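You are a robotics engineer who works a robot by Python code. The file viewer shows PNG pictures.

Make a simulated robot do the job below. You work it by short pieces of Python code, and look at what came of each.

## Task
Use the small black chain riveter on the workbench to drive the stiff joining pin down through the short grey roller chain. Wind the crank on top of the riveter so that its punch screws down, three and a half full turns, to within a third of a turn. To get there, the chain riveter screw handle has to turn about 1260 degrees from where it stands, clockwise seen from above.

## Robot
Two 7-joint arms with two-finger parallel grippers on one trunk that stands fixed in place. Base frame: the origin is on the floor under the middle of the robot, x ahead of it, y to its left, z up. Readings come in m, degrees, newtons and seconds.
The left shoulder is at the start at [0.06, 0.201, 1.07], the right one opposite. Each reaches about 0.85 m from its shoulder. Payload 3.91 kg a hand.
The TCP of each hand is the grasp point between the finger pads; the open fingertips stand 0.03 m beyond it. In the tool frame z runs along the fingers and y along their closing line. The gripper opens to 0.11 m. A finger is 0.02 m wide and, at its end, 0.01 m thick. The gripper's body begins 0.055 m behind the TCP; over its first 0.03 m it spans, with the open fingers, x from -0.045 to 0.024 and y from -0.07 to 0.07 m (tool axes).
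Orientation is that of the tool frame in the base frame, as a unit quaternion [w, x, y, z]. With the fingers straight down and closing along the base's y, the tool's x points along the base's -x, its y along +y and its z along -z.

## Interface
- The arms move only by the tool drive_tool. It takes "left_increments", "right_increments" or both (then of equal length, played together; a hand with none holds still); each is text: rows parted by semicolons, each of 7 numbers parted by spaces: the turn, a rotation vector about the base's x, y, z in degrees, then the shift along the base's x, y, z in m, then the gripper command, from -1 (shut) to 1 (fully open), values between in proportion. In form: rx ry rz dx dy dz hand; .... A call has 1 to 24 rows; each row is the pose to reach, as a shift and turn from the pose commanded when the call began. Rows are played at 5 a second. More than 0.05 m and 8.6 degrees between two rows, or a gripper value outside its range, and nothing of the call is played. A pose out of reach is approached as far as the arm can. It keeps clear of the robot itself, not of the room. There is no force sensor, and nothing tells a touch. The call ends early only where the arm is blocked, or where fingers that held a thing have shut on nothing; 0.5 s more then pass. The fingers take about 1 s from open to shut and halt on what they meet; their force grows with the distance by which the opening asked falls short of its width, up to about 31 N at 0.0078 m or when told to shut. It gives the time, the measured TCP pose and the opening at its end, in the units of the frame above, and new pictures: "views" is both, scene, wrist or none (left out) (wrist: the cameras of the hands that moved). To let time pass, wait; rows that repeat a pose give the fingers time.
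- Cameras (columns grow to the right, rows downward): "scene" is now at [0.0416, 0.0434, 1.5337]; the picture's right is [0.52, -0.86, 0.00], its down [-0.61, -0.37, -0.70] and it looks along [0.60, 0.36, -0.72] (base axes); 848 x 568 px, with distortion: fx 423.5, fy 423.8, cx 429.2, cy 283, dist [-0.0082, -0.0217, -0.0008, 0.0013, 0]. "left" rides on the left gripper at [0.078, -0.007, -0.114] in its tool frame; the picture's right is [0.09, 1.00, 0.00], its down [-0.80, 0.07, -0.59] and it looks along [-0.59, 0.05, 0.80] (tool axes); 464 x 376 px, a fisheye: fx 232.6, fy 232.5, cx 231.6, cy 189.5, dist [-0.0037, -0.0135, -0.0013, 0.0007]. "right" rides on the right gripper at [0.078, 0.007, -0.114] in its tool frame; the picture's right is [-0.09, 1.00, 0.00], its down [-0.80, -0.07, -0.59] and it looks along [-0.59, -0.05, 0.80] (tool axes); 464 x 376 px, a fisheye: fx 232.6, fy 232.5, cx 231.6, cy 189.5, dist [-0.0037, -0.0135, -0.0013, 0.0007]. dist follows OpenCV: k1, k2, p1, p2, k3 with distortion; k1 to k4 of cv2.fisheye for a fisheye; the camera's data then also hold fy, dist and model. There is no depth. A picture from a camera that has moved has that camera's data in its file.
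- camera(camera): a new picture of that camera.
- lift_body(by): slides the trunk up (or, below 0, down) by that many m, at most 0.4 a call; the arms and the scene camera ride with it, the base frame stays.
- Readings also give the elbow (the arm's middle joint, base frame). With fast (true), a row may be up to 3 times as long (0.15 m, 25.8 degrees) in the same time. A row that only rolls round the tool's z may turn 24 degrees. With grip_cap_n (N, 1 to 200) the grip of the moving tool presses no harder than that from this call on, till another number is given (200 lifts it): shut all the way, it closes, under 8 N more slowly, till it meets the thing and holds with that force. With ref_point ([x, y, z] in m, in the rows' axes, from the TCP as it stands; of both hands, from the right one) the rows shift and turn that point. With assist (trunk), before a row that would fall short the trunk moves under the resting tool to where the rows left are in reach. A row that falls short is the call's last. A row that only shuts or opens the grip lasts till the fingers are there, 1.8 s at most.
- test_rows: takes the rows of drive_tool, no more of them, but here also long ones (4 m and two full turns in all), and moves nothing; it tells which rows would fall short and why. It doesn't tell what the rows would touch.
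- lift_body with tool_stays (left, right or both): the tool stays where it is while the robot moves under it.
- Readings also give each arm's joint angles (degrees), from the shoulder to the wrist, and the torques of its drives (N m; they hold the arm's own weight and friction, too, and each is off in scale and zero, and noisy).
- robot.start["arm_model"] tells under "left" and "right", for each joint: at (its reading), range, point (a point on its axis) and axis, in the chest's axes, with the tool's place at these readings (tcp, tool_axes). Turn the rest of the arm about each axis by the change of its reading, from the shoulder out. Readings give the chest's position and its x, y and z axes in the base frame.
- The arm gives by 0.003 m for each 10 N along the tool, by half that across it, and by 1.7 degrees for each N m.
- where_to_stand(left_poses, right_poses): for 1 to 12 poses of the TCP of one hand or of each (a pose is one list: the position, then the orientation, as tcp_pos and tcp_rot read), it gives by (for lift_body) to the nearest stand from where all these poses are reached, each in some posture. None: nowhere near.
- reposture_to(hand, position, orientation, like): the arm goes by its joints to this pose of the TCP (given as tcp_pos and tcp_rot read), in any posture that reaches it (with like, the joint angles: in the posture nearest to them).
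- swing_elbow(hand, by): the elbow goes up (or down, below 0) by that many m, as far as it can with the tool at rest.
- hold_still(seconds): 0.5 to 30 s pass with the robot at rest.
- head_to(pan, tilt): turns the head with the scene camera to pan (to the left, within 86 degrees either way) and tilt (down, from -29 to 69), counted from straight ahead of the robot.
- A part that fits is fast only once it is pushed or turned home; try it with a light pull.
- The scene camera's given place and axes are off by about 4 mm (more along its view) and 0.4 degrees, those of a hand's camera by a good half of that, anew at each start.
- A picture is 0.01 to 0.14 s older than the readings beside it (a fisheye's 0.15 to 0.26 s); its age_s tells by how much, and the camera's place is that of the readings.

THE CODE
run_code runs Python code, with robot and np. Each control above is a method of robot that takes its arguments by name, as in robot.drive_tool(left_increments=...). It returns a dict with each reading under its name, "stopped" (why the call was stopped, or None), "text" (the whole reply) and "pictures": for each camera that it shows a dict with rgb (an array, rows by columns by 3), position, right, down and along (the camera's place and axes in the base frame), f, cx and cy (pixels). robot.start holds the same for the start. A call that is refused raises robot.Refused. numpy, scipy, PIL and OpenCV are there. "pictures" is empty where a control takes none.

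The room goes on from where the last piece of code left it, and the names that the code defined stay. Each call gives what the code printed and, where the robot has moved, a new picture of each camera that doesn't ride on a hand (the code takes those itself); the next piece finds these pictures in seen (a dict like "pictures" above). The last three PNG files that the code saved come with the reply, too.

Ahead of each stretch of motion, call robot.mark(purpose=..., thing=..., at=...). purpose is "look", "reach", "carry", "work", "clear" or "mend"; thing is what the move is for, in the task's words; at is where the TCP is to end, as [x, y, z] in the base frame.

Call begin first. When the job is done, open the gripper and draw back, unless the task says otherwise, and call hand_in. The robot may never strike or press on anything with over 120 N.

Request:
begin()

```text
The code runs in /workdir/runs/start0.
clock: 0.0
left_tcp_pos: [0.3132, 0.4137, 1.2386]
left_tcp_rot: [-0.001, 0.0, 1.0, 0.0]
left_opening: 0.1101
left_joint angles: [15.7, -6.4, 0.1, 79.9, -19.6, 100.3, -20.2]
left_joint torques: [-1.1, -5.32, 2.31, -6.2, 0.02, -0.08, -0.02]
left_elbow: [0.0234, 0.305, 1.388]
right_tcp_pos: [0.3766, 0.0124, 1.2389]
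right_tcp_rot: [-0.001, 0.0, 1.0, 0.0]
right_opening: 0.1099
right_joint angles: [-39.3, 25.6, 10.6, 69.5, -17.7, 100.4, 48.6]
right_joint torques: [-2.49, -7.38, 1.43, -5.78, 0.05, 0.04, -0.01]
right_elbow: [0.1745, -0.2209, 1.3884]
trunk travel left (down, up): [-0.514, 0.076]
chest position: [0.0009, 0.0008, 1.0703]
chest axes: [[1.0, 0.0004, -0.0011], [-0.0004, 1.0, -0.0009], [0.0011, 0.0009, 1.0]]
head pan, tilt: [31.1, 45.8]
at 0 s; pictures: scene
```

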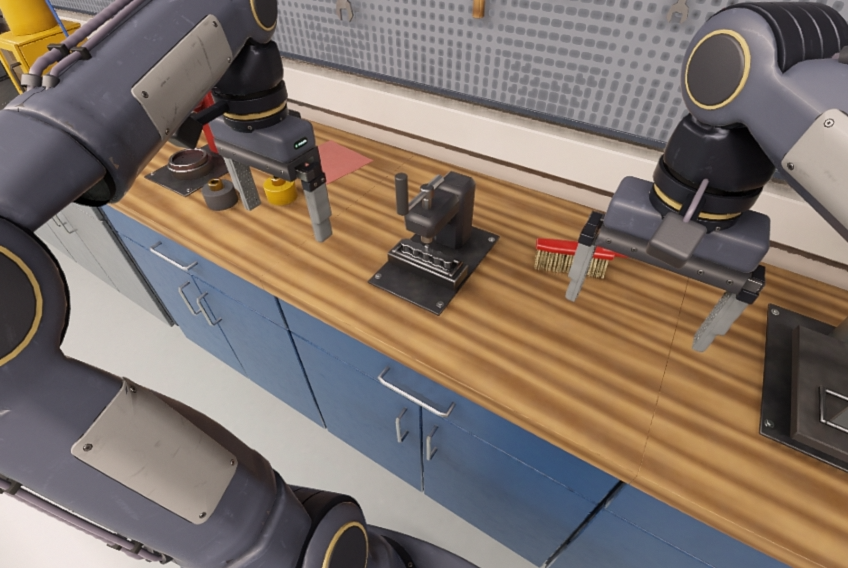

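```python
from PIL import Image
import cv2
print(robot.start.keys())
print(robot.start["arm_model"])
P0={}
for c in ['scene','left','right']:
    r=robot.camera(camera=c)
    p=r['pictures'][c]; P0[c]=p
    print(c,{k:v for k,v in p.items() if k!='rgb'})
im=Image.fromarray(P0['scene']['rgb']).crop((350,150,520,330)).resize((1020,1080),Image.LANCZOS); im.save('a.png')
Image.fromarray(P0['left']['rgb']).resize((928,752),Image.LANCZOS).save('b.png')
Image.fromarray(P0['right']['rgb']).resize((928,752),Image.LANCZOS).save('c.png')
```

```text
dict_keys(['stopped', 'text', 'clock', 'left_tcp_pos', 'left_tcp_rot', 'left_opening', 'left_joint angles', 'left_joint torques', 'left_elbow', 'right_tcp_pos', 'right_tcp_rot', 'right_opening', 'right_joint angles', 'right_joint torques', 'right_elbow', 'trunk travel left (down, up)', 'chest position', 'chest axes', 'head pan, tilt', 'pictures', 'arm_model'])
{'left': {'at': [15.66, -6.4, 0.07, 79.91, -19.6, 100.26, -20.16], 'range': [[-129.0, 129.0], [-84.0, 118.0], [-147.0, 147.0], [2.0, 152.0], [-164.0, 164.0], [-115.0, 115.0], [-172.0, 172.0]], 'point': [[0.0589, 0.1454, -0.1508], [0.0588, 0.2005, 0.0005], [0.0478, 0.2321, 0.0962], [0.0221, 0.3058, 0.3195], [0.1143, 0.3397, 0.3375], [0.3102, 0.4117, 0.3756], [0.3103, 0.4118, 0.3056]], 'axis': [[-0.0011, 0.3421, 0.9397], [-0.2696, 0.9048, -0.3297], [0.1085, -0.3117, -0.944], [-0.2684, 0.9051, -0.3297], [-0.9234, -0.3393, -0.1796], [-0.3449, 0.9386, 0.0004], [-0.0012, -0.0009, 1.0]], 'slides': [False, False, False, False, False, False, False], 'tcp': [0.3105, 0.4119, 0.1706], 'tool_axes': [[-1.0, -0.0003, -0.0012], [-0.0003, 1.0, 0.0009], [0.0012, 0.0009, -1.0]]}, 'right': {'at': [-39.31, 25.6, 10.61, 69.55, -17.7, 100.43, 48.62], 'range': [[-129.0, 129.0], [-84.0, 118.0], [-147.0,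 147.0], [2.0, 152.0], [-164.0, 164.0], [-115.0, 115.0], [-172.0, 172.0]], 'point': [[0.0589, -0.147, -0.151], [0.0588, -0.2023, 0.0001], [0.0926, -0.2077, 0.0956], [0.1714, -0.2202, 0.3183], [0.2363, -0.1465, 0.3365], [0.3742, 0.01, 0.3752], [0.3743, 0.0101, 0.3052]], 'axis': [[0.0011, 0.3437, -0.9391], [-0.6338, 0.7266, 0.2652], [0.3333, -0.0529, 0.9413], [-0.7515, 0.588, 0.2991], [0.6499, 0.7378, 0.1825], [-0.7504, 0.661, 0.0001], [0.0008, 0.0011, -1.0]], 'slides': [False, False, False, False, False, False, False], 'tcp': [0.3744, 0.0102, 0.1702], 'tool_axes': [[-1.0, 0.0, -0.0008], [0.0, 1.0, 0.0011], [0.0008, 0.0011, -1.0]]}}
scene {'position': array([0.0416, 0.0434, 1.5337]), 'right': array([ 5.166e-01, -8.562e-01,  1.000e-04]), 'down': array([-0.6142, -0.3707, -0.6967]), 'along': array([ 0.5966,  0.3598, -0.7174]), 'f': 423.5, 'cx': 429.2, 'cy': 283.0, 'fy': 423.8, 'dist': array([-0.0082, -0.0217, -0.0008,  0.0013,  0.    ]), 'model': 'radial', 'age_s': 0.045}
left {'position': array([0.2352, 0.4081, 1.3524]), 'right': array([-8.840e-02,  9.961e-01, -6.000e-04]), 'down': array([0.8015, 0.0715, 0.5938]), 'along': array([ 0.5915,  0.052 , -0.8047]), 'f': 232.6, 'cx': 231.6, 'cy': 189.5, 'fy': 232.5, 'dist': array([-0.0037, -0.0135, -0.0013,  0.0007]), 'model': 'fisheye', 'age_s': 0.185}
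right {'position': array([0.2991, 0.0182, 1.3525]), 'right': array([ 8.670e-02,  9.963e-01, -8.000e-04]), 'down': array([ 0.8024, -0.0694,  0.5928]), 'along': array([ 0.5905, -0.052 , -0.8054]), 'f': 232.6, 'cx': 231.6, 'cy': 189.5, 'fy': 232.5, 'dist': array([-0.0037, -0.0135, -0.0013,  0.0007]), 'model': 'fisheye', 'age_s': 0.201}
at 0 s; pictures: a.png, b.png, c.png
```

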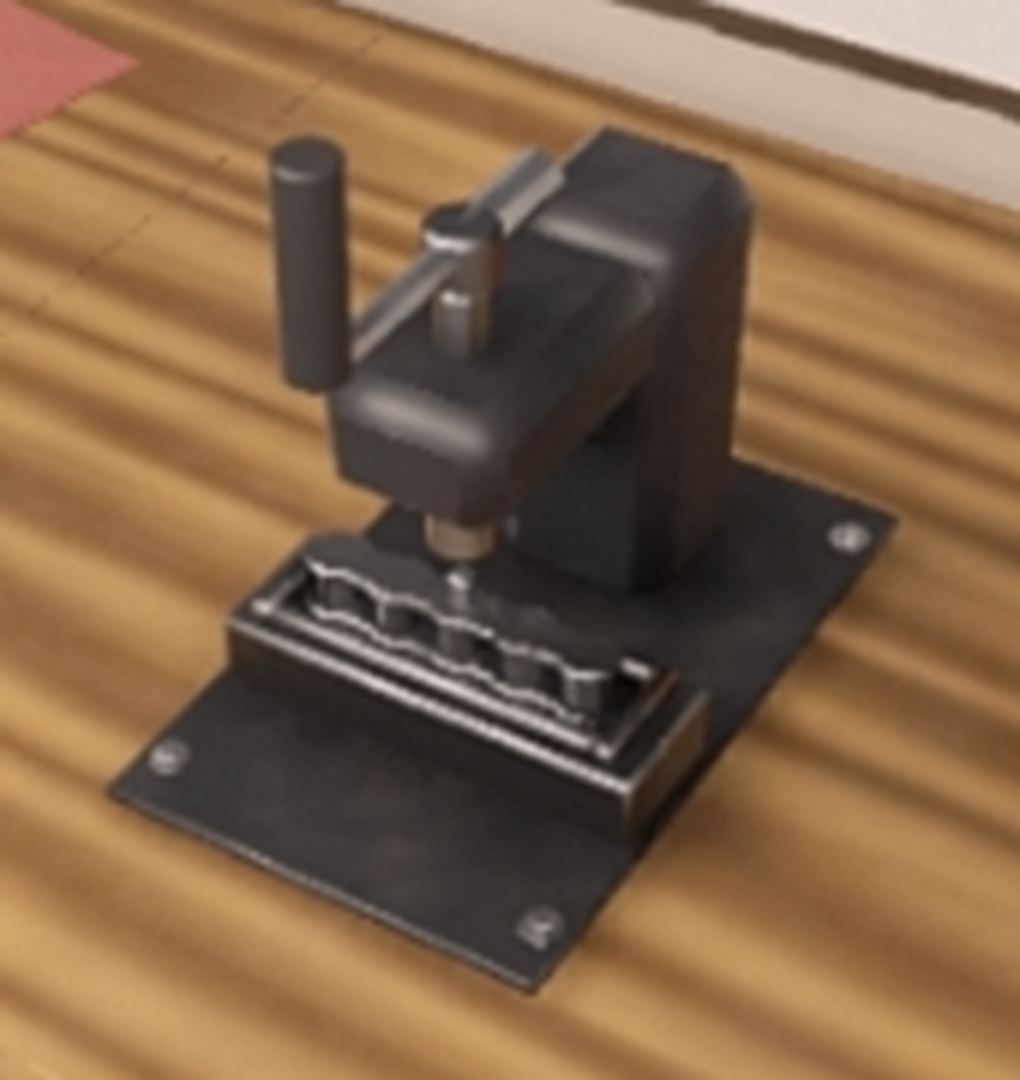

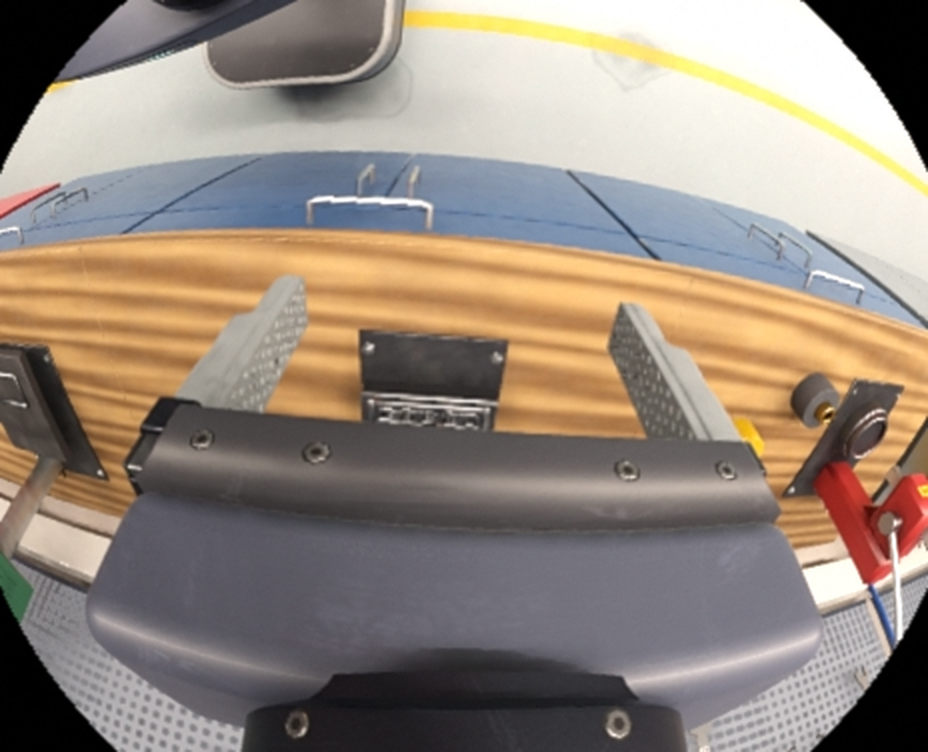

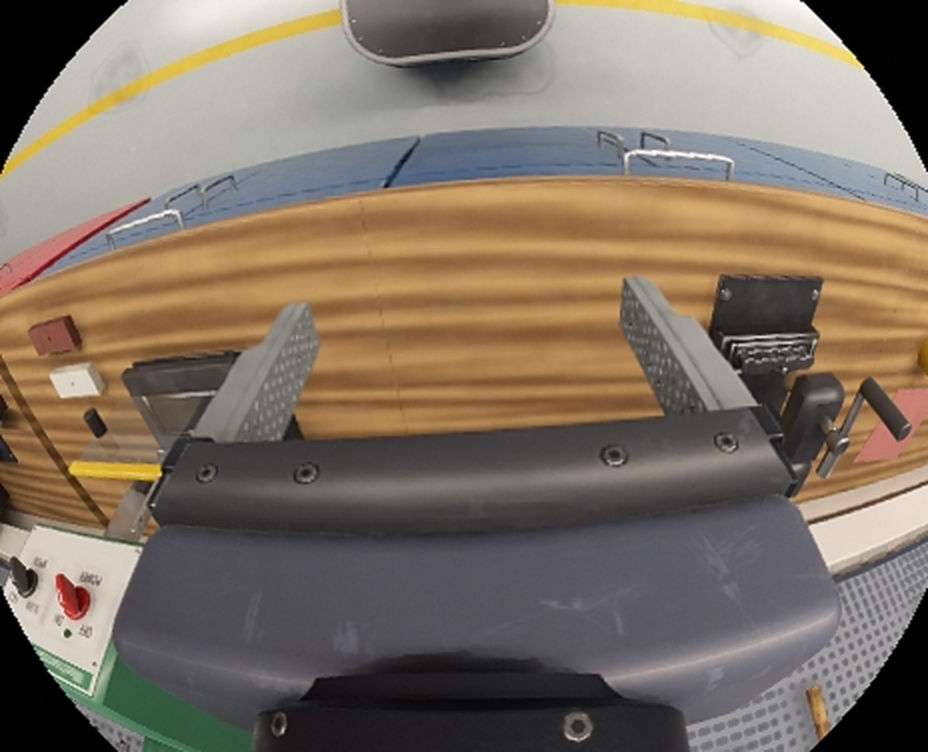

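```python
from PIL import ImageDraw
def Kof(p): return np.array([[p['f'],0,p['cx']],[0,p['fy'],p['cy']],[0,0,1]])
def Rof(p):
    R=np.array([p['right'],p['down'],p['along']]).T
    u,s,vt=np.linalg.svd(R); return u@vt
def ray(p,uv):
    a=np.array(uv,float).reshape(1,1,2)
    if p['model']=='fisheye': n=cv2.fisheye.undistortPoints(a,Kof(p),np.array(p['dist'],float))[0,0]
    else: n=cv2.undistortPoints(a,Kof(p),np.array(p['dist'],float))[0,0]
    d=Rof(p)@np.array([n[0],n[1],1]); return np.array(p['position'],float),d/np.linalg.norm(d)
def proj(p,X):
    X=np.atleast_2d(X).astype(float); c=(X-p['position'])@Rof(p)
    if p['model']=='fisheye': uv,_=cv2.fisheye.projectPoints(c.reshape(-1,1,3),np.zeros(3),np.zeros(3),Kof(p),np.array(p['dist'],float))
    else: uv,_=cv2.projectPoints(c.reshape(-1,1,3),np.zeros(3),np.zeros(3),Kof(p),np.array(p['dist'],float))
    return uv.reshape(-1,2)
def tri(obs):
    A=np.zeros((3,3));b=np.zeros(3)
    for p,uv in obs:
        o,d=ray(p,uv);M=np.eye(3)-np.outer(d,d);A+=M;b+=M@o
    X=np.linalg.solve(A,b)
    return X,[np.round(proj(p,X)[0]-uv,1) for p,uv in obs]
def onz(p,uv,z):
    o,d=ray(p,uv);return o+d*(z-o[2])/d[2]
def zoom(p,box,s,name,pts=None,gamma=1.0,step=10):
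    x0,y0,x1,y1=box
    a=(255*(p['rgb']/255.)**gamma).astype(np.uint8)
    im=Image.fromarray(a).crop(box).resize(((x1-x0)*s,(y1-y0)*s),Image.BICUBIC)
    d=ImageDraw.Draw(im)
    for x in range((x0//step+1)*step,x1,step):
        X=(x-x0+.5)*s; d.line([X,0,X,8],fill='yellow'); d.text((X+2,8),str(x),fill='yellow')
    for y in range((y0//step+1)*step,y1,step):
        Y=(y-y0+.5)*s; d.line([0,Y,8,Y],fill='yellow'); d.text((10,Y-4),str(y),fill='yellow')
    if pts is not None:
        for u,v in pts:
            X=(u-x0+.5)*s;Y=(v-y0+.5)*s; d.ellipse([X-1.5,Y-1.5,X+1.5,Y+1.5],fill='cyan')
    im.save(name)
zoom(P0['scene'],(385,160,475,250),12,'a.png',gamma=.8)
zoom(P0['right'],(345,125,464,255),9,'b.png',gamma=.8)
zoom(P0['left'],(170,155,270,225),10,'c.png',gamma=.8)
```

```text
at 0 s; pictures: a.png, b.png, c.png
```

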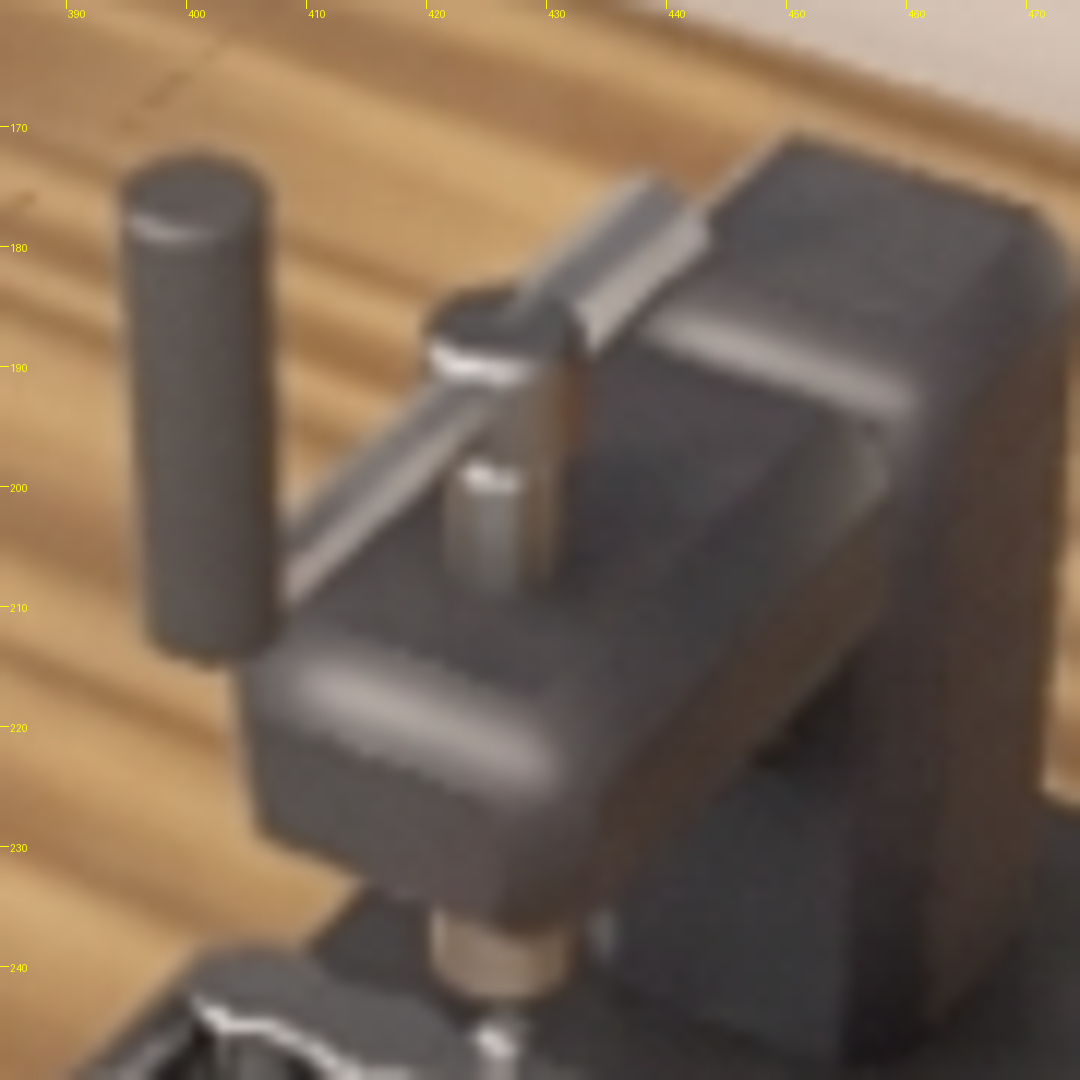

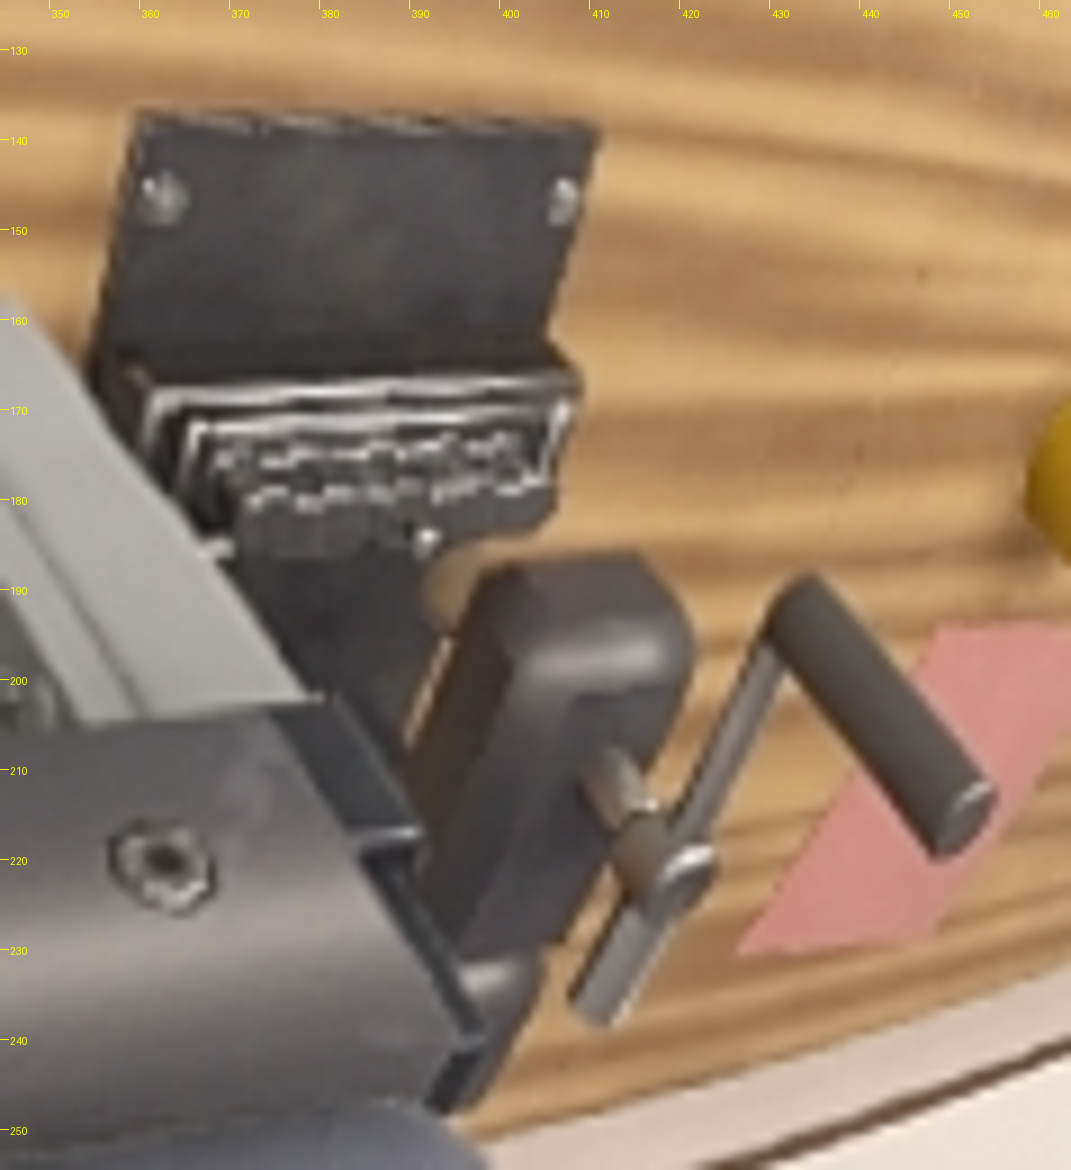

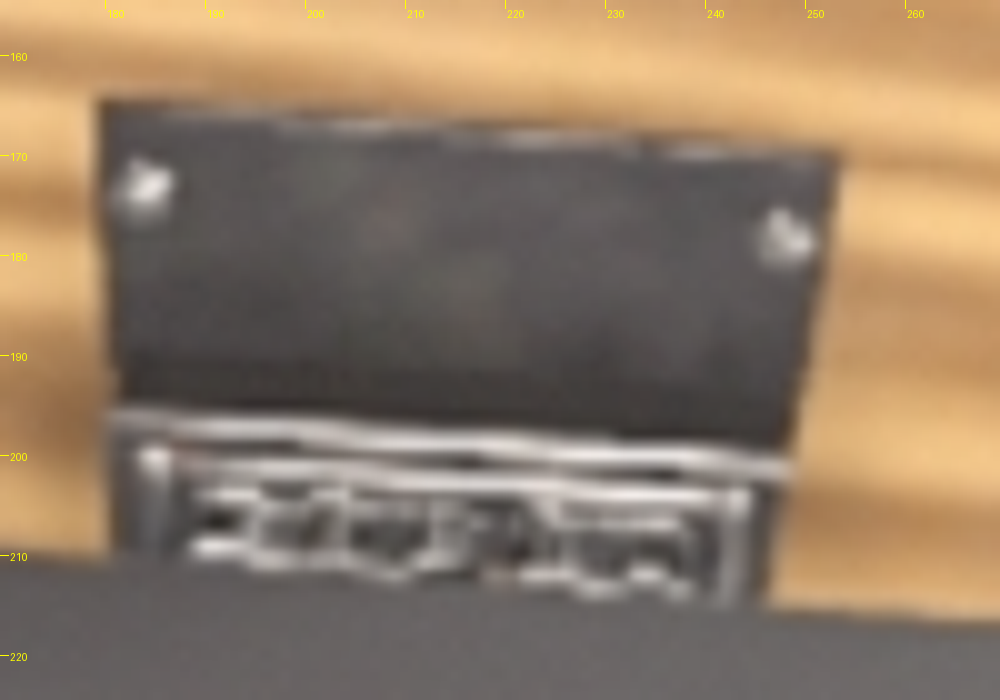

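```python
S,L,Rr=P0['scene'],P0['left'],P0['right']
def sc(X,Y): return (385+X/12-.5,160+Y/12-.5)
def rc(X,Y): return (345+X/9-.5,125+Y/9-.5)
def lc(X,Y): return (170+X/10-.5,155+Y/10-.5)
def s6(X,Y): return (350+X/6-.5,150+Y/6-.5)
pts={
'knobtop':[(S,sc(196,196)),(Rr,rc(966,820))],
'knobbot':[(S,sc(212,627)),(Rr,rc(797,607))],
'hubtop':[(S,sc(503,333)),(Rr,rc(686,881))],
'tail':[(S,sc(678,205)),(Rr,rc(598,1008))],
'screwR':[(S,s6(541,928)),(Rr,rc(163,198)),(L,lc(145,190))],
'screwL':[(S,s6(167,757)),(Rr,rc(563,201)),(L,lc(786,239))],
'cornR':[(S,s6(535,990)),(Rr,rc(137,113)),(L,lc(97,100))],
'cornL':[(S,s6(107,792)),(Rr,rc(602,123)),(L,lc(843,152))],
'pin':[(S,sc(497,1040)),(Rr,rc(428,540))],
}
T={}
for k,v in pts.items():
    X,e=tri(v);T[k]=X;print(k,X.round(4),e)
    if len(v)==3: print('   LR',tri(v[1:])[0].round(4),' SR',tri(v[:2])[0].round(4))
z=T['screwR'][2]
print('backscrew',onz(S,s6(849,537),z),'backcorner',onz(S,s6(899,517),z-.002))
print('knob dia', 150/12/423.5*np.linalg.norm(T['knobtop']-S['position']))
```

```text
knobtop [0.5328 0.3939 1.1613] [array([-0.2,  0.9]), array([0.2, 0.8])]
knobbot [0.5322 0.3945 1.0907] [array([-0.1,  0.6]), array([0.2, 0.5])]
hubtop [0.6069 0.3908 1.099 ] [array([-0.2,  1. ]), array([0.2, 0.8])]
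tail [0.6534 0.3873 1.0966] [array([-0.4,  1.4]), array([0.2, 1.2])]
screwR [0.539  0.3196 0.8868] [array([-0.4, -0.1]), array([-0.1,  0.5]), array([-0.2, -0.4])]
   LR [0.5386 0.32   0.8871]  SR [0.535  0.3163 0.8922]
screwL [0.5392 0.4745 0.8878] [array([0. , 0.2]), array([0.1, 0.4]), array([-0. , -0.3])]
   LR [0.5392 0.4745 0.8874]  SR [0.5382 0.4736 0.8886]
cornR [0.5154 0.3081 0.8846] [array([-0.4,  0.2]), array([0.1, 0.9]), array([-0.2, -0.6])]
   LR [0.5151 0.3084 0.8844]  SR [0.5107 0.3043 0.8911]
cornL [0.5141 0.4843 0.8865] [array([-0.6,  0.2]), array([0. , 0.7]), array([-0.3, -0.5])]
   LR [0.5137 0.4848 0.8861]  SR [0.5101 0.4789 0.8921]
pin [0.6089 0.3936 0.9564] [array([-0. ,  0.1]), array([0.1, 0.1])]
backscrew [0.77937112 0.31759843 0.88677062] backcorner [0.80319373 0.30667433 0.88477062]
knob dia 0.020928819416223123
at 0 s; pictures: none, as the robot has not moved
```

```python
from scipy.spatial.transform import Rotation as Rot
def rows2s(rows): return '; '.join(' '.join('%.5f'%v for v in r) for r in rows)
p0=np.array(robot.start['left_tcp_pos'])
C=np.array([0.610,0.394]);Rk=0.075
for tilt,yaw in [(0,0),(25,0),(35,0),(45,0),(40,15),(50,15)]:
    rv=(Rot.from_euler('z',yaw,degrees=True)*Rot.from_euler('y',-tilt,degrees=True)).as_rotvec(degrees=True)
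    rows=[]
    for a in np.arange(180,-181,-30):
        X=np.array([C[0]+Rk*np.cos(np.radians(a)),C[1]+Rk*np.sin(np.radians(a)),1.137])
        rows.append([*rv,*(X-p0),0])
    r=robot.test_rows(left_increments=rows2s(rows))
    print(tilt,yaw,r['text'])
```

```text
0 0 left hand would fall short: row 4, 5, 6, 7, 8, 9 (row 4: the arm is stretched; short by 0.021 m and 0.0 degrees; another posture of the arm reaches the last pose; with assist the robot looks for a place from which the rows are in reach)
25 0 every row is in reach
35 0 every row is in reach
45 0 every row is in reach
40 15 every row is in reach
50 15 every row is in reach
at 0 s; pictures: scene
```

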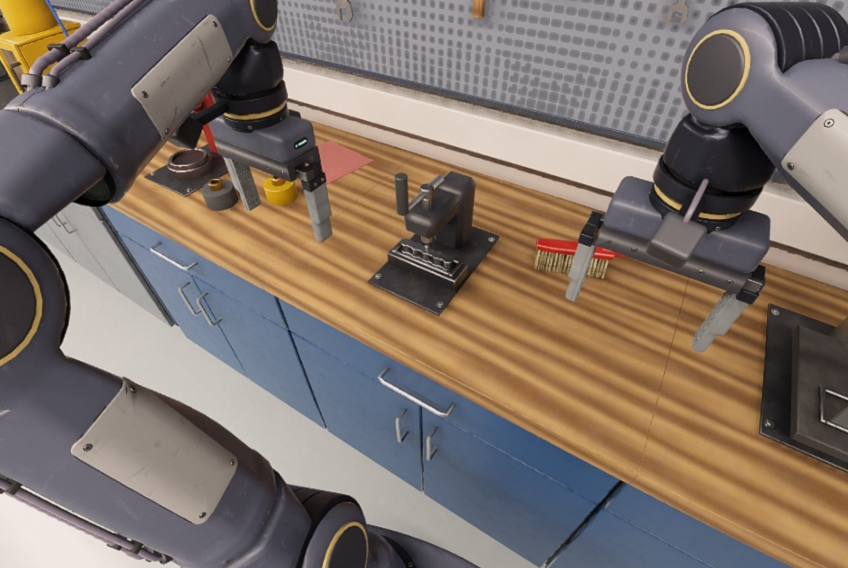

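```python
TILT=40
az=np.array([np.sin(np.radians(TILT)),0,-np.cos(np.radians(TILT))])
G=np.array([0.535,0.396,1.137])
pre=G-0.05*az
n=10;rows=[]
for i in range(1,n+1):
    s=i/n; s=s*s*(3-2*s)
    d=(pre-p0)*s
    rows.append([0,-TILT*s,0,*d,1-0.85*s])
robot.mark(purpose='reach',thing='chain riveter screw handle',at=G.tolist())
r=robot.drive_tool(left_increments=rows2s(rows),views='none')
cmd=pre.copy()
print(r['text'])
def snap(cams=('scene','left','right')):
    return {c:robot.camera(camera=c)['pictures'][c] for c in cams}
P1=snap()
mk=np.array([T['knobtop'],T['knobbot'],T['hubtop'],T['tail'],T['pin'],T['screwL'],T['screwR']])
zoom(P1['left'],(0,0,464,376),2,'a.png',proj(P1['left'],mk),step=50)
zoom(P1['scene'],(300,100,520,330),5,'b.png',proj(P1['scene'],mk),step=50)
```

```text
clock: 3.0
left_tcp_pos: [0.5006, 0.3952, 1.176]
left_tcp_rot: [0.343, -0.001, 0.939, 0.0]
left_opening: 0.0642
left_joint angles: [14.8, 1.6, -1.7, 92.8, -5.9, 41.8, -20.9]
left_joint torques: [-2.52, -8.17, 2.55, -6.85, 0.15, -0.7, 0.02]
left_elbow: [0.0691, 0.3171, 1.3875]
right_tcp_pos: [0.3761, 0.0124, 1.2393]
right_tcp_rot: [-0.001, 0.0, 1.0, 0.0]
right_opening: 0.1099
right_joint angles: [-39.4, 25.6, 10.6, 69.5, -17.7, 100.6, 48.7]
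right_joint torques: [-2.43, -7.33, 1.22, -5.96, 0.08, 0.09, 0.0]
right_elbow: [0.1712, -0.2199, 1.3881]
left joints allow a turn about the tool's z of: [150.0, -190.0]
trunk travel left (down, up): [-0.514, 0.076]
chest position: [0.0011, 0.0008, 1.0703]
chest axes: [[1.0, 0.0, -0.0013], [0.0, 1.0, -0.0008], [0.0013, 0.0008, 1.0]]
head pan, tilt: [31.1, 45.8]
at 3 s; pictures: scene, a.png, b.png
```

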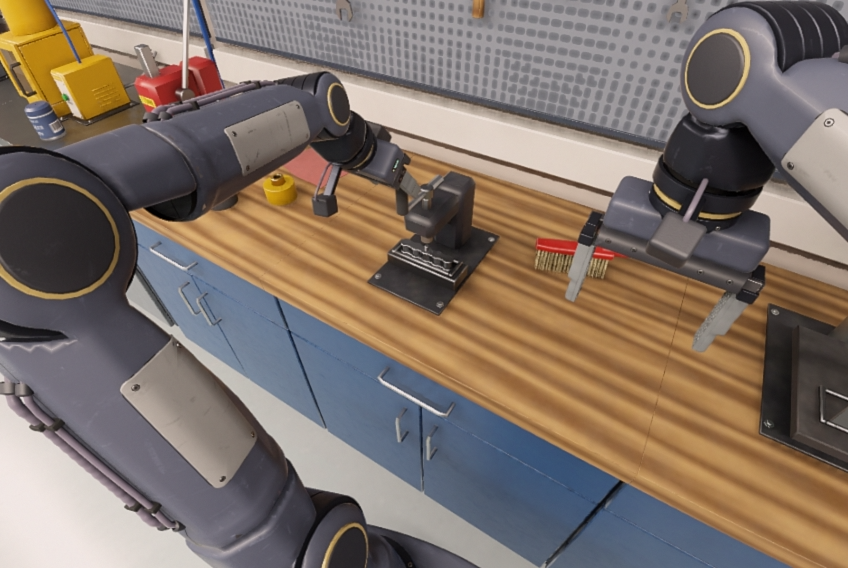

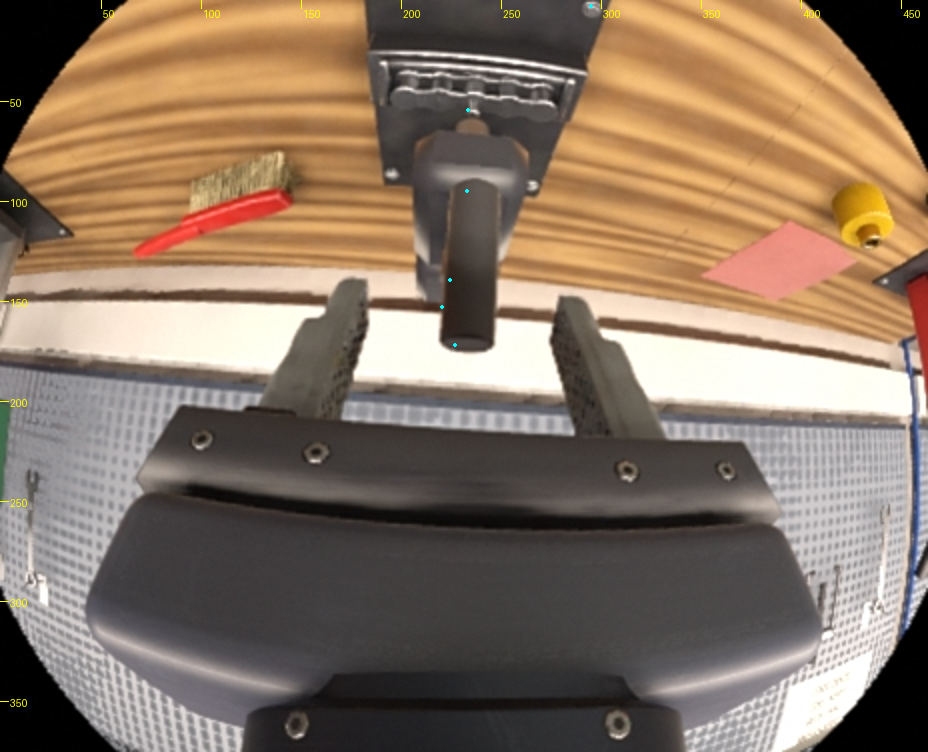

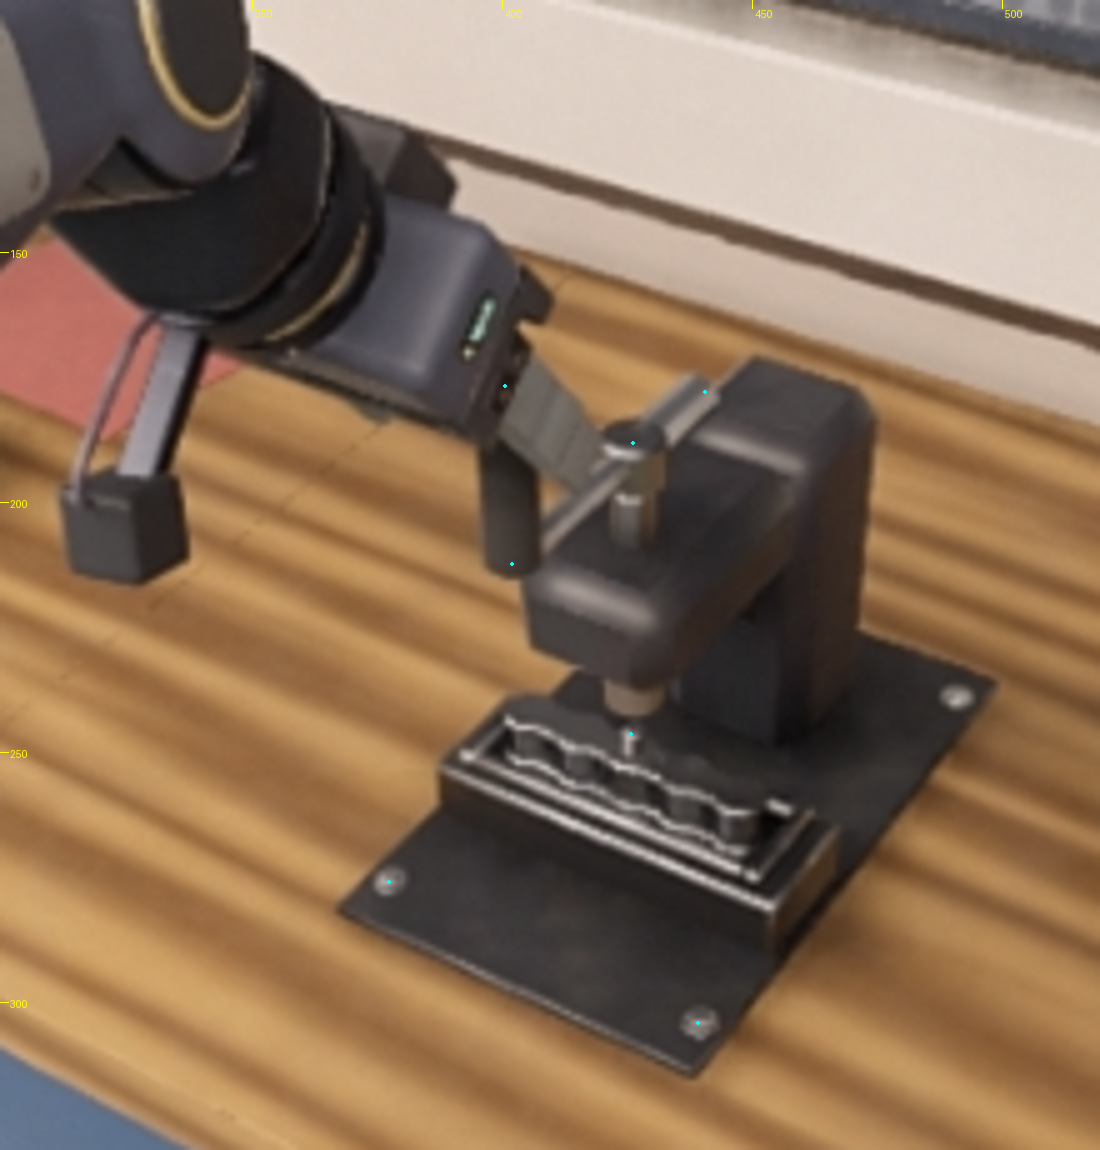

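```python
L1=P1['left']
zoom(L1,(180,10,300,190),6,'a.png',gamma=.7)
def l2(X,Y): return (X/2-.5,Y/2-.5)
for k,uv in [('knobtop',l2(467,344)),('knobbot',l2(475,191)),('pin',l2(473,111))]:
    print(k,tri(pts[k]+[(L1,uv)]), tri([pts[k][0],(L1,uv)]),tri([pts[k][1],(L1,uv)]),sep='\n   ')
print(tri([(S,s6(849,537)),(L1,l2(391,175))]))
print(onz(L1,l2(391,175),0.887),onz(L1,l2(532,187),0.887),onz(L1,l2(591,8),0.887))
```

```text
knobtop
   (array([0.53604302, 0.39774297, 1.15895875]), [array([-1. ,  0.5]), array([-0.1,  1. ]), array([-1. , -0.5])])
   (array([0.54009026, 0.39864938, 1.15780052]), [array([-0. , -0.1]), array([-0.1, -0.3])])
   (array([0.53483678, 0.39821265, 1.15881652]), [array([0.2, 0.4]), array([-0.3, -1.1])])
knobbot
   (array([0.53491955, 0.39759647, 1.0881282 ]), [array([-0.6,  0.4]), array([-0. ,  0.7]), array([-0.6, -0.3])])
   (array([0.5378273 , 0.39832931, 1.08657696]), [array([-0. ,  0.2]), array([0. , 0.4])])
   (array([0.53427514, 0.39796419, 1.0879323 ]), [array([0.1, 0.3]), array([-0.1, -0.8])])
pin
   (array([0.61293682, 0.39717991, 0.95220014]), [array([-0.5,  0. ]), array([-0.1,  0.3]), array([-0.3, -0.3])])
   (array([0.61570208, 0.39774487, 0.94990674]), [array([ 0., -0.]), array([ 0., -0.])])
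   (array([0.61253199, 0.39756664, 0.95236556]), [array([0.1, 0.2]), array([-0. , -0.4])])
(array([0.78115526, 0.31813127, 0.8868151 ]), [array([ 0.1, -0.5]), array([-0. , -0.5])])
[0.78287629 0.31812293 0.887     ] [0.78333115 0.475488   0.887     ] [0.54127833 0.47524621 0.887     ]
at 3 s; pictures: a.png
```

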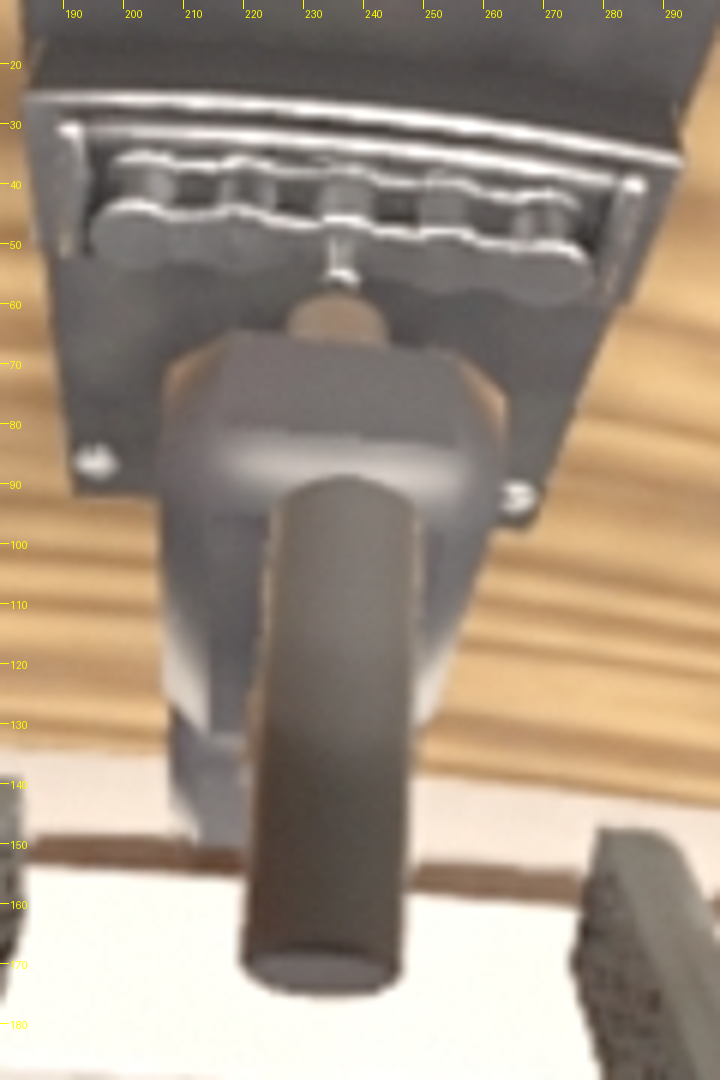

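```python
def ony(p,uv,y):
    o,d=ray(p,uv);return o+d*(y-o[1])/d[1]
def onx(p,uv,x):
    o,d=ray(p,uv);return o+d*(x-o[0])/d[0]
def l6(X,Y): return (180+X/6-.5,10+Y/6-.5)
print('left knobtop',onx(L1,l6(322,972),.537),'bot',onx(L1,l6(346,512),.537),'punch',onx(L1,l6(338,335),.616),'pin',onx(L1,l6(341,262),.616))
print('knob dia',onx(L1,l6(404,972),.537)-onx(L1,l6(240,962),.537))
for nm,p,i in [('scene',S,0),('right',Rr,1)]:
    for k,y in [('knobtop',.3982),('knobbot',.3982),('hubtop',.3973),('tail',.3968)]:
        print(nm,k,ony(p,pts[k][i][1],y).round(4))
print('scene punch',ony(S,sc(502,950),.3973),'screw',ony(S,sc(502,550),.3973))
print('right screw',ony(Rr,rc(615,790),.3973))
```

```text
left knobtop [0.537      0.39871393 1.15899671] bot [0.537      0.39837442 1.08658731] punch [0.616      0.39855922 0.97226843] pin [0.616      0.39805666 0.94527273]
knob dia [ 0.          0.02105756 -0.00033054]
scene knobtop [0.5396 0.3982 1.158 ]
scene knobbot [0.5378 0.3982 1.0871]
scene hubtop [0.6182 0.3973 1.0926]
scene tail [0.6717 0.3968 1.087 ]
right knobtop [0.5347 0.3982 1.1579]
right knobbot [0.5341 0.3982 1.0871]
right hubtop [0.6113 0.3973 1.0931]
right tail [0.6611 0.3968 1.0876]
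scene punch [0.61682199 0.3973     0.96967228] screw [0.61752622 0.3973     1.05235115]
right screw [0.61329401 0.3973     1.05751024]
at 3 s; pictures: none, as the robot has not moved
```

```python
G=np.array([0.537,0.398,1.135])
d=G-np.array(r['left_tcp_pos'])
rows=[[0,0,0,*(d*s),g] for s,g in [(.25,.1),(.6,0.05),(.87,0),(1,-.1),(1,-1)]]
robot.mark(purpose='reach',thing='chain riveter screw handle',at=G.tolist())
r=robot.drive_tool(left_increments=rows2s(rows),views='none')
cmd=cmd+d
def brief(r):
    for k in ['stopped','clock','left_tcp_pos','left_tcp_rot','left_opening','left_joint angles','left_joint torques','chest position']: print(k,r[k])
brief(r); rG=r
P2=snap()
zoom(P2['left'],(120,0,350,250),4,'a.png',gamma=.7,step=20)
zoom(P2['scene'],(330,120,520,320),5,'b.png',step=20)
zoom(P2['right'],(345,125,464,255),8,'c.png',gamma=.8)
```

```text
stopped None
clock 5.1
left_tcp_pos [0.5379, 0.3998, 1.1349]
left_tcp_rot [0.341, -0.001, 0.94, 0.001]
left_opening 0.0211
left_joint angles [15.6, 9.3, -2.2, 91.1, -5.1, 35.8, -21.8]
left_joint torques [-4.12, -9.42, 3.93, -5.88, 0.55, -0.38, -0.04]
chest position [0.0013, 0.0013, 1.0703]
at 5 s; pictures: scene, a.png, b.png, c.png
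```

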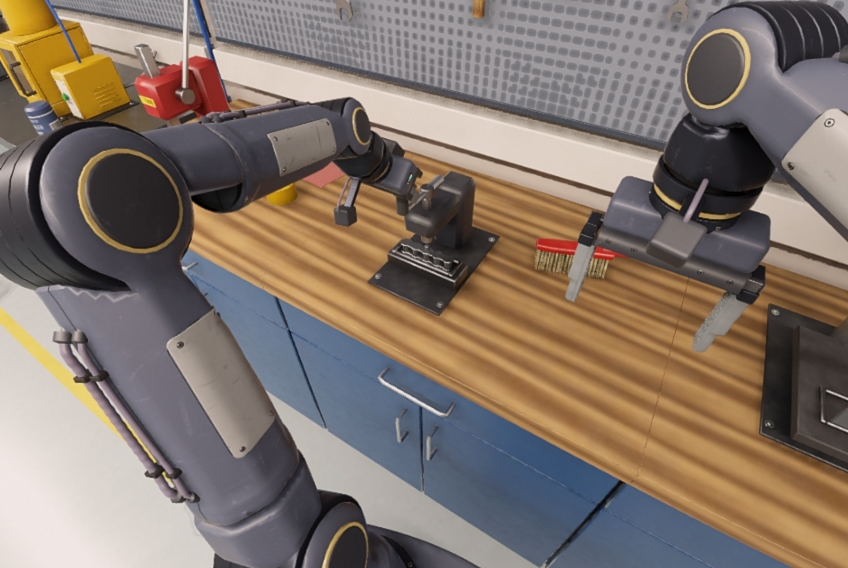

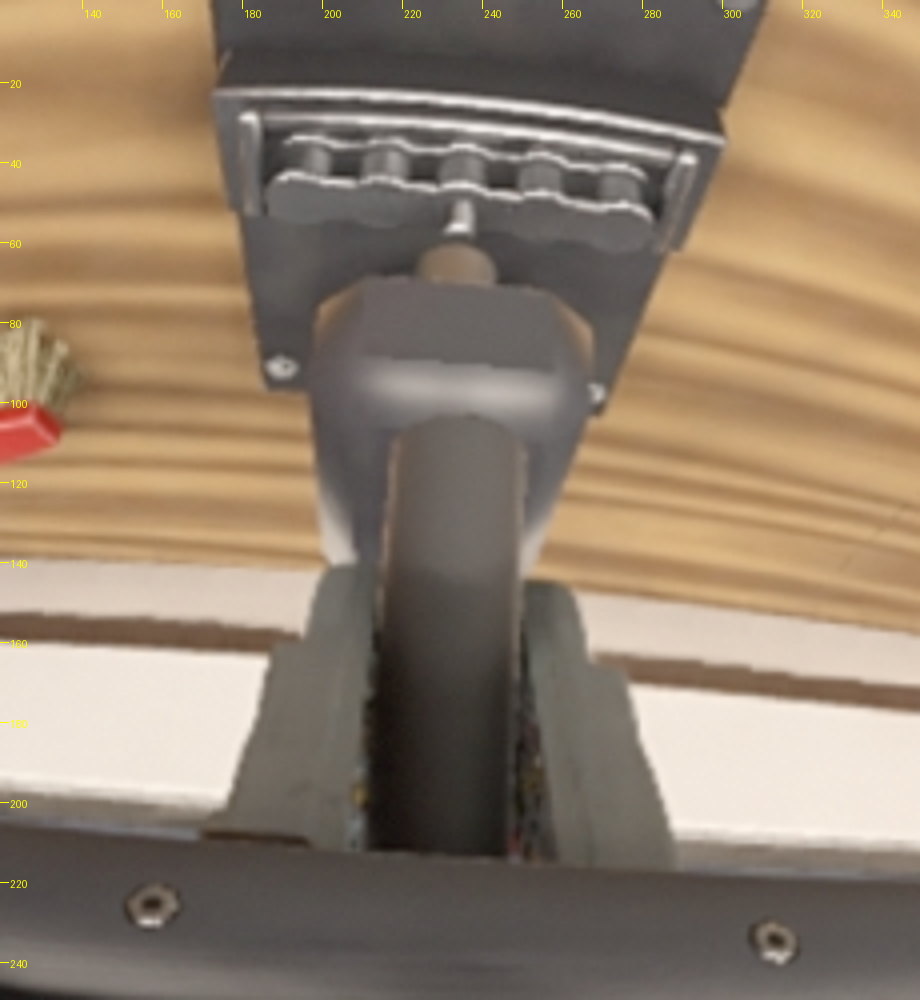

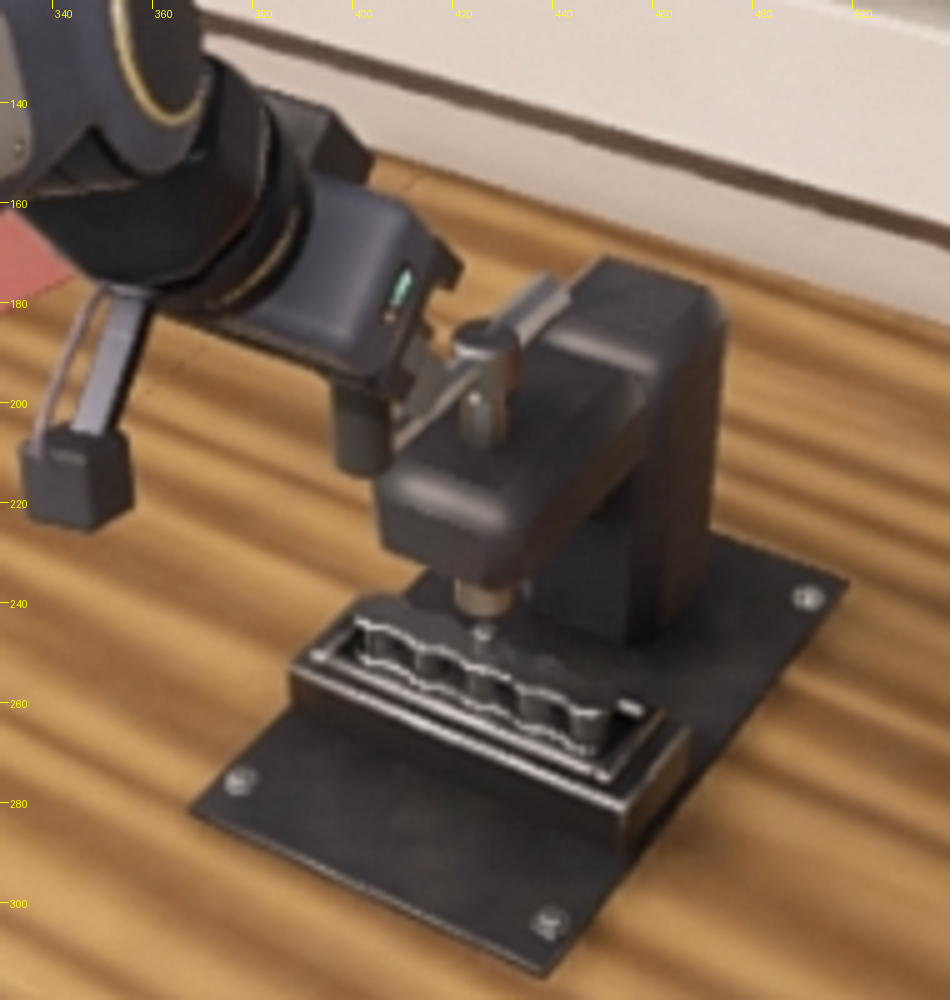

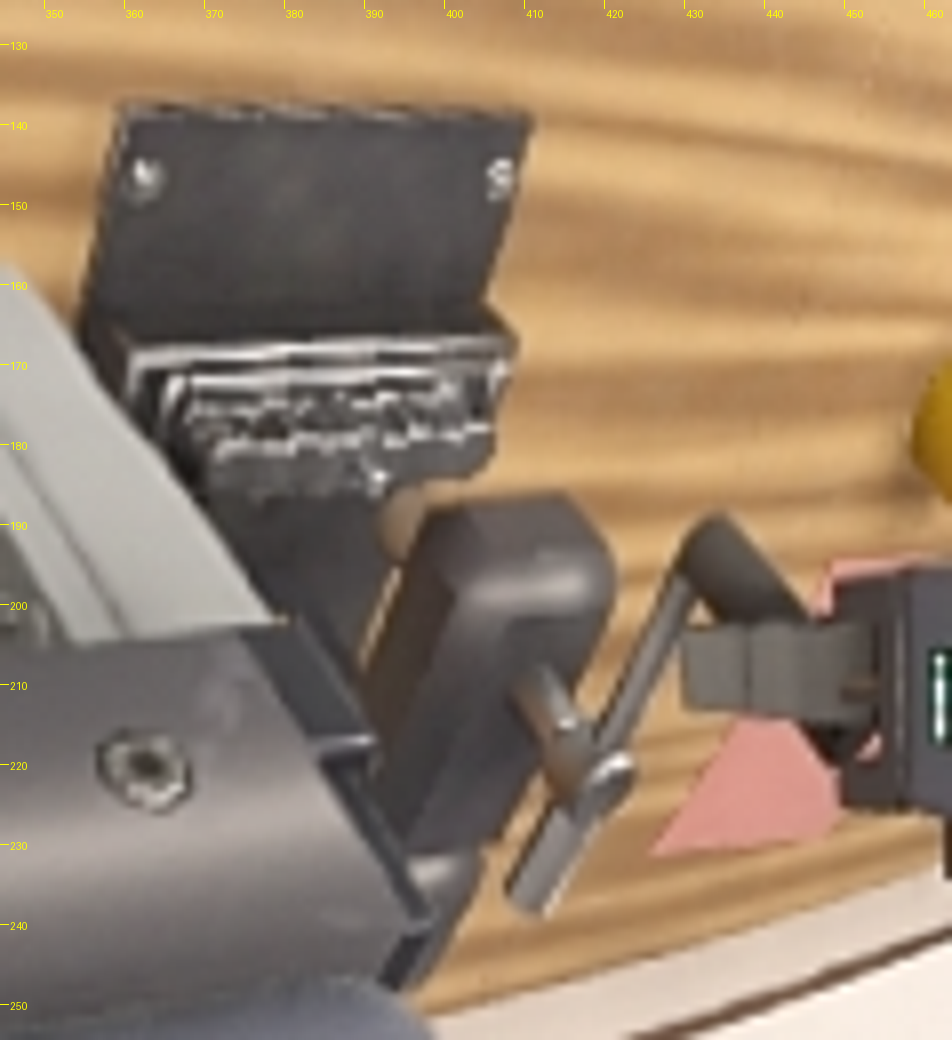

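```python
Rk=0.0797
Cc=np.array([0.5384+Rk,0.3990]); z0=cmd[2]; pitch=0.003
done=0.0
def knob(a): 
    t=np.radians(180-a); return np.array([Cc[0]+Rk*np.cos(t),Cc[1]+Rk*np.sin(t),z0-pitch*a/360])
def wind(angles):
    global cmd,done
    rows=[[0,0,0,*(knob(a)-cmd),-1] for a in angles]
    robot.mark(purpose='work',thing='chain riveter screw handle',at=knob(angles[-1]).tolist())
    r=robot.drive_tool(left_increments=rows2s(rows),views='none')
    if r['stopped'] is None: cmd=knob(angles[-1]); done=angles[-1]
    else: print(r['text'])
    brief(r); print('cmd',cmd.round(4),'err',(np.array(r['left_tcp_pos'])-cmd).round(4))
    return r
def show():
    P=snap()
    zoom(P['left'],(120,0,350,250),4,'a.png',gamma=.7,step=20)
    zoom(P['scene'],(330,120,520,320),5,'b.png',step=20)
    zoom(P['right'],(345,125,464,255),8,'c.png',gamma=.8)
    return P
r=wind([4,12,23,36,50,65,80,95,110,125,140,154,166,175,180])
P3=show()
```

```text
stopped None
clock 8.7
left_tcp_pos [0.7007, 0.3999, 1.1337]
left_tcp_rot [0.345, 0.001, 0.939, -0.001]
left_opening 0.0211
left_joint angles [9.4, 37.1, -5.8, 51.6, -3.9, 47.6, -18.8]
left_joint torques [-3.76, -16.39, 0.76, -3.81, -0.1, 2.25, 0.16]
chest position [0.0051, 0.0003, 1.0694]
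cmd [0.6978 0.399  1.1328] err [0.0029 0.0009 0.0009]
at 9 s; pictures: scene, a.png, b.png, c.png
```

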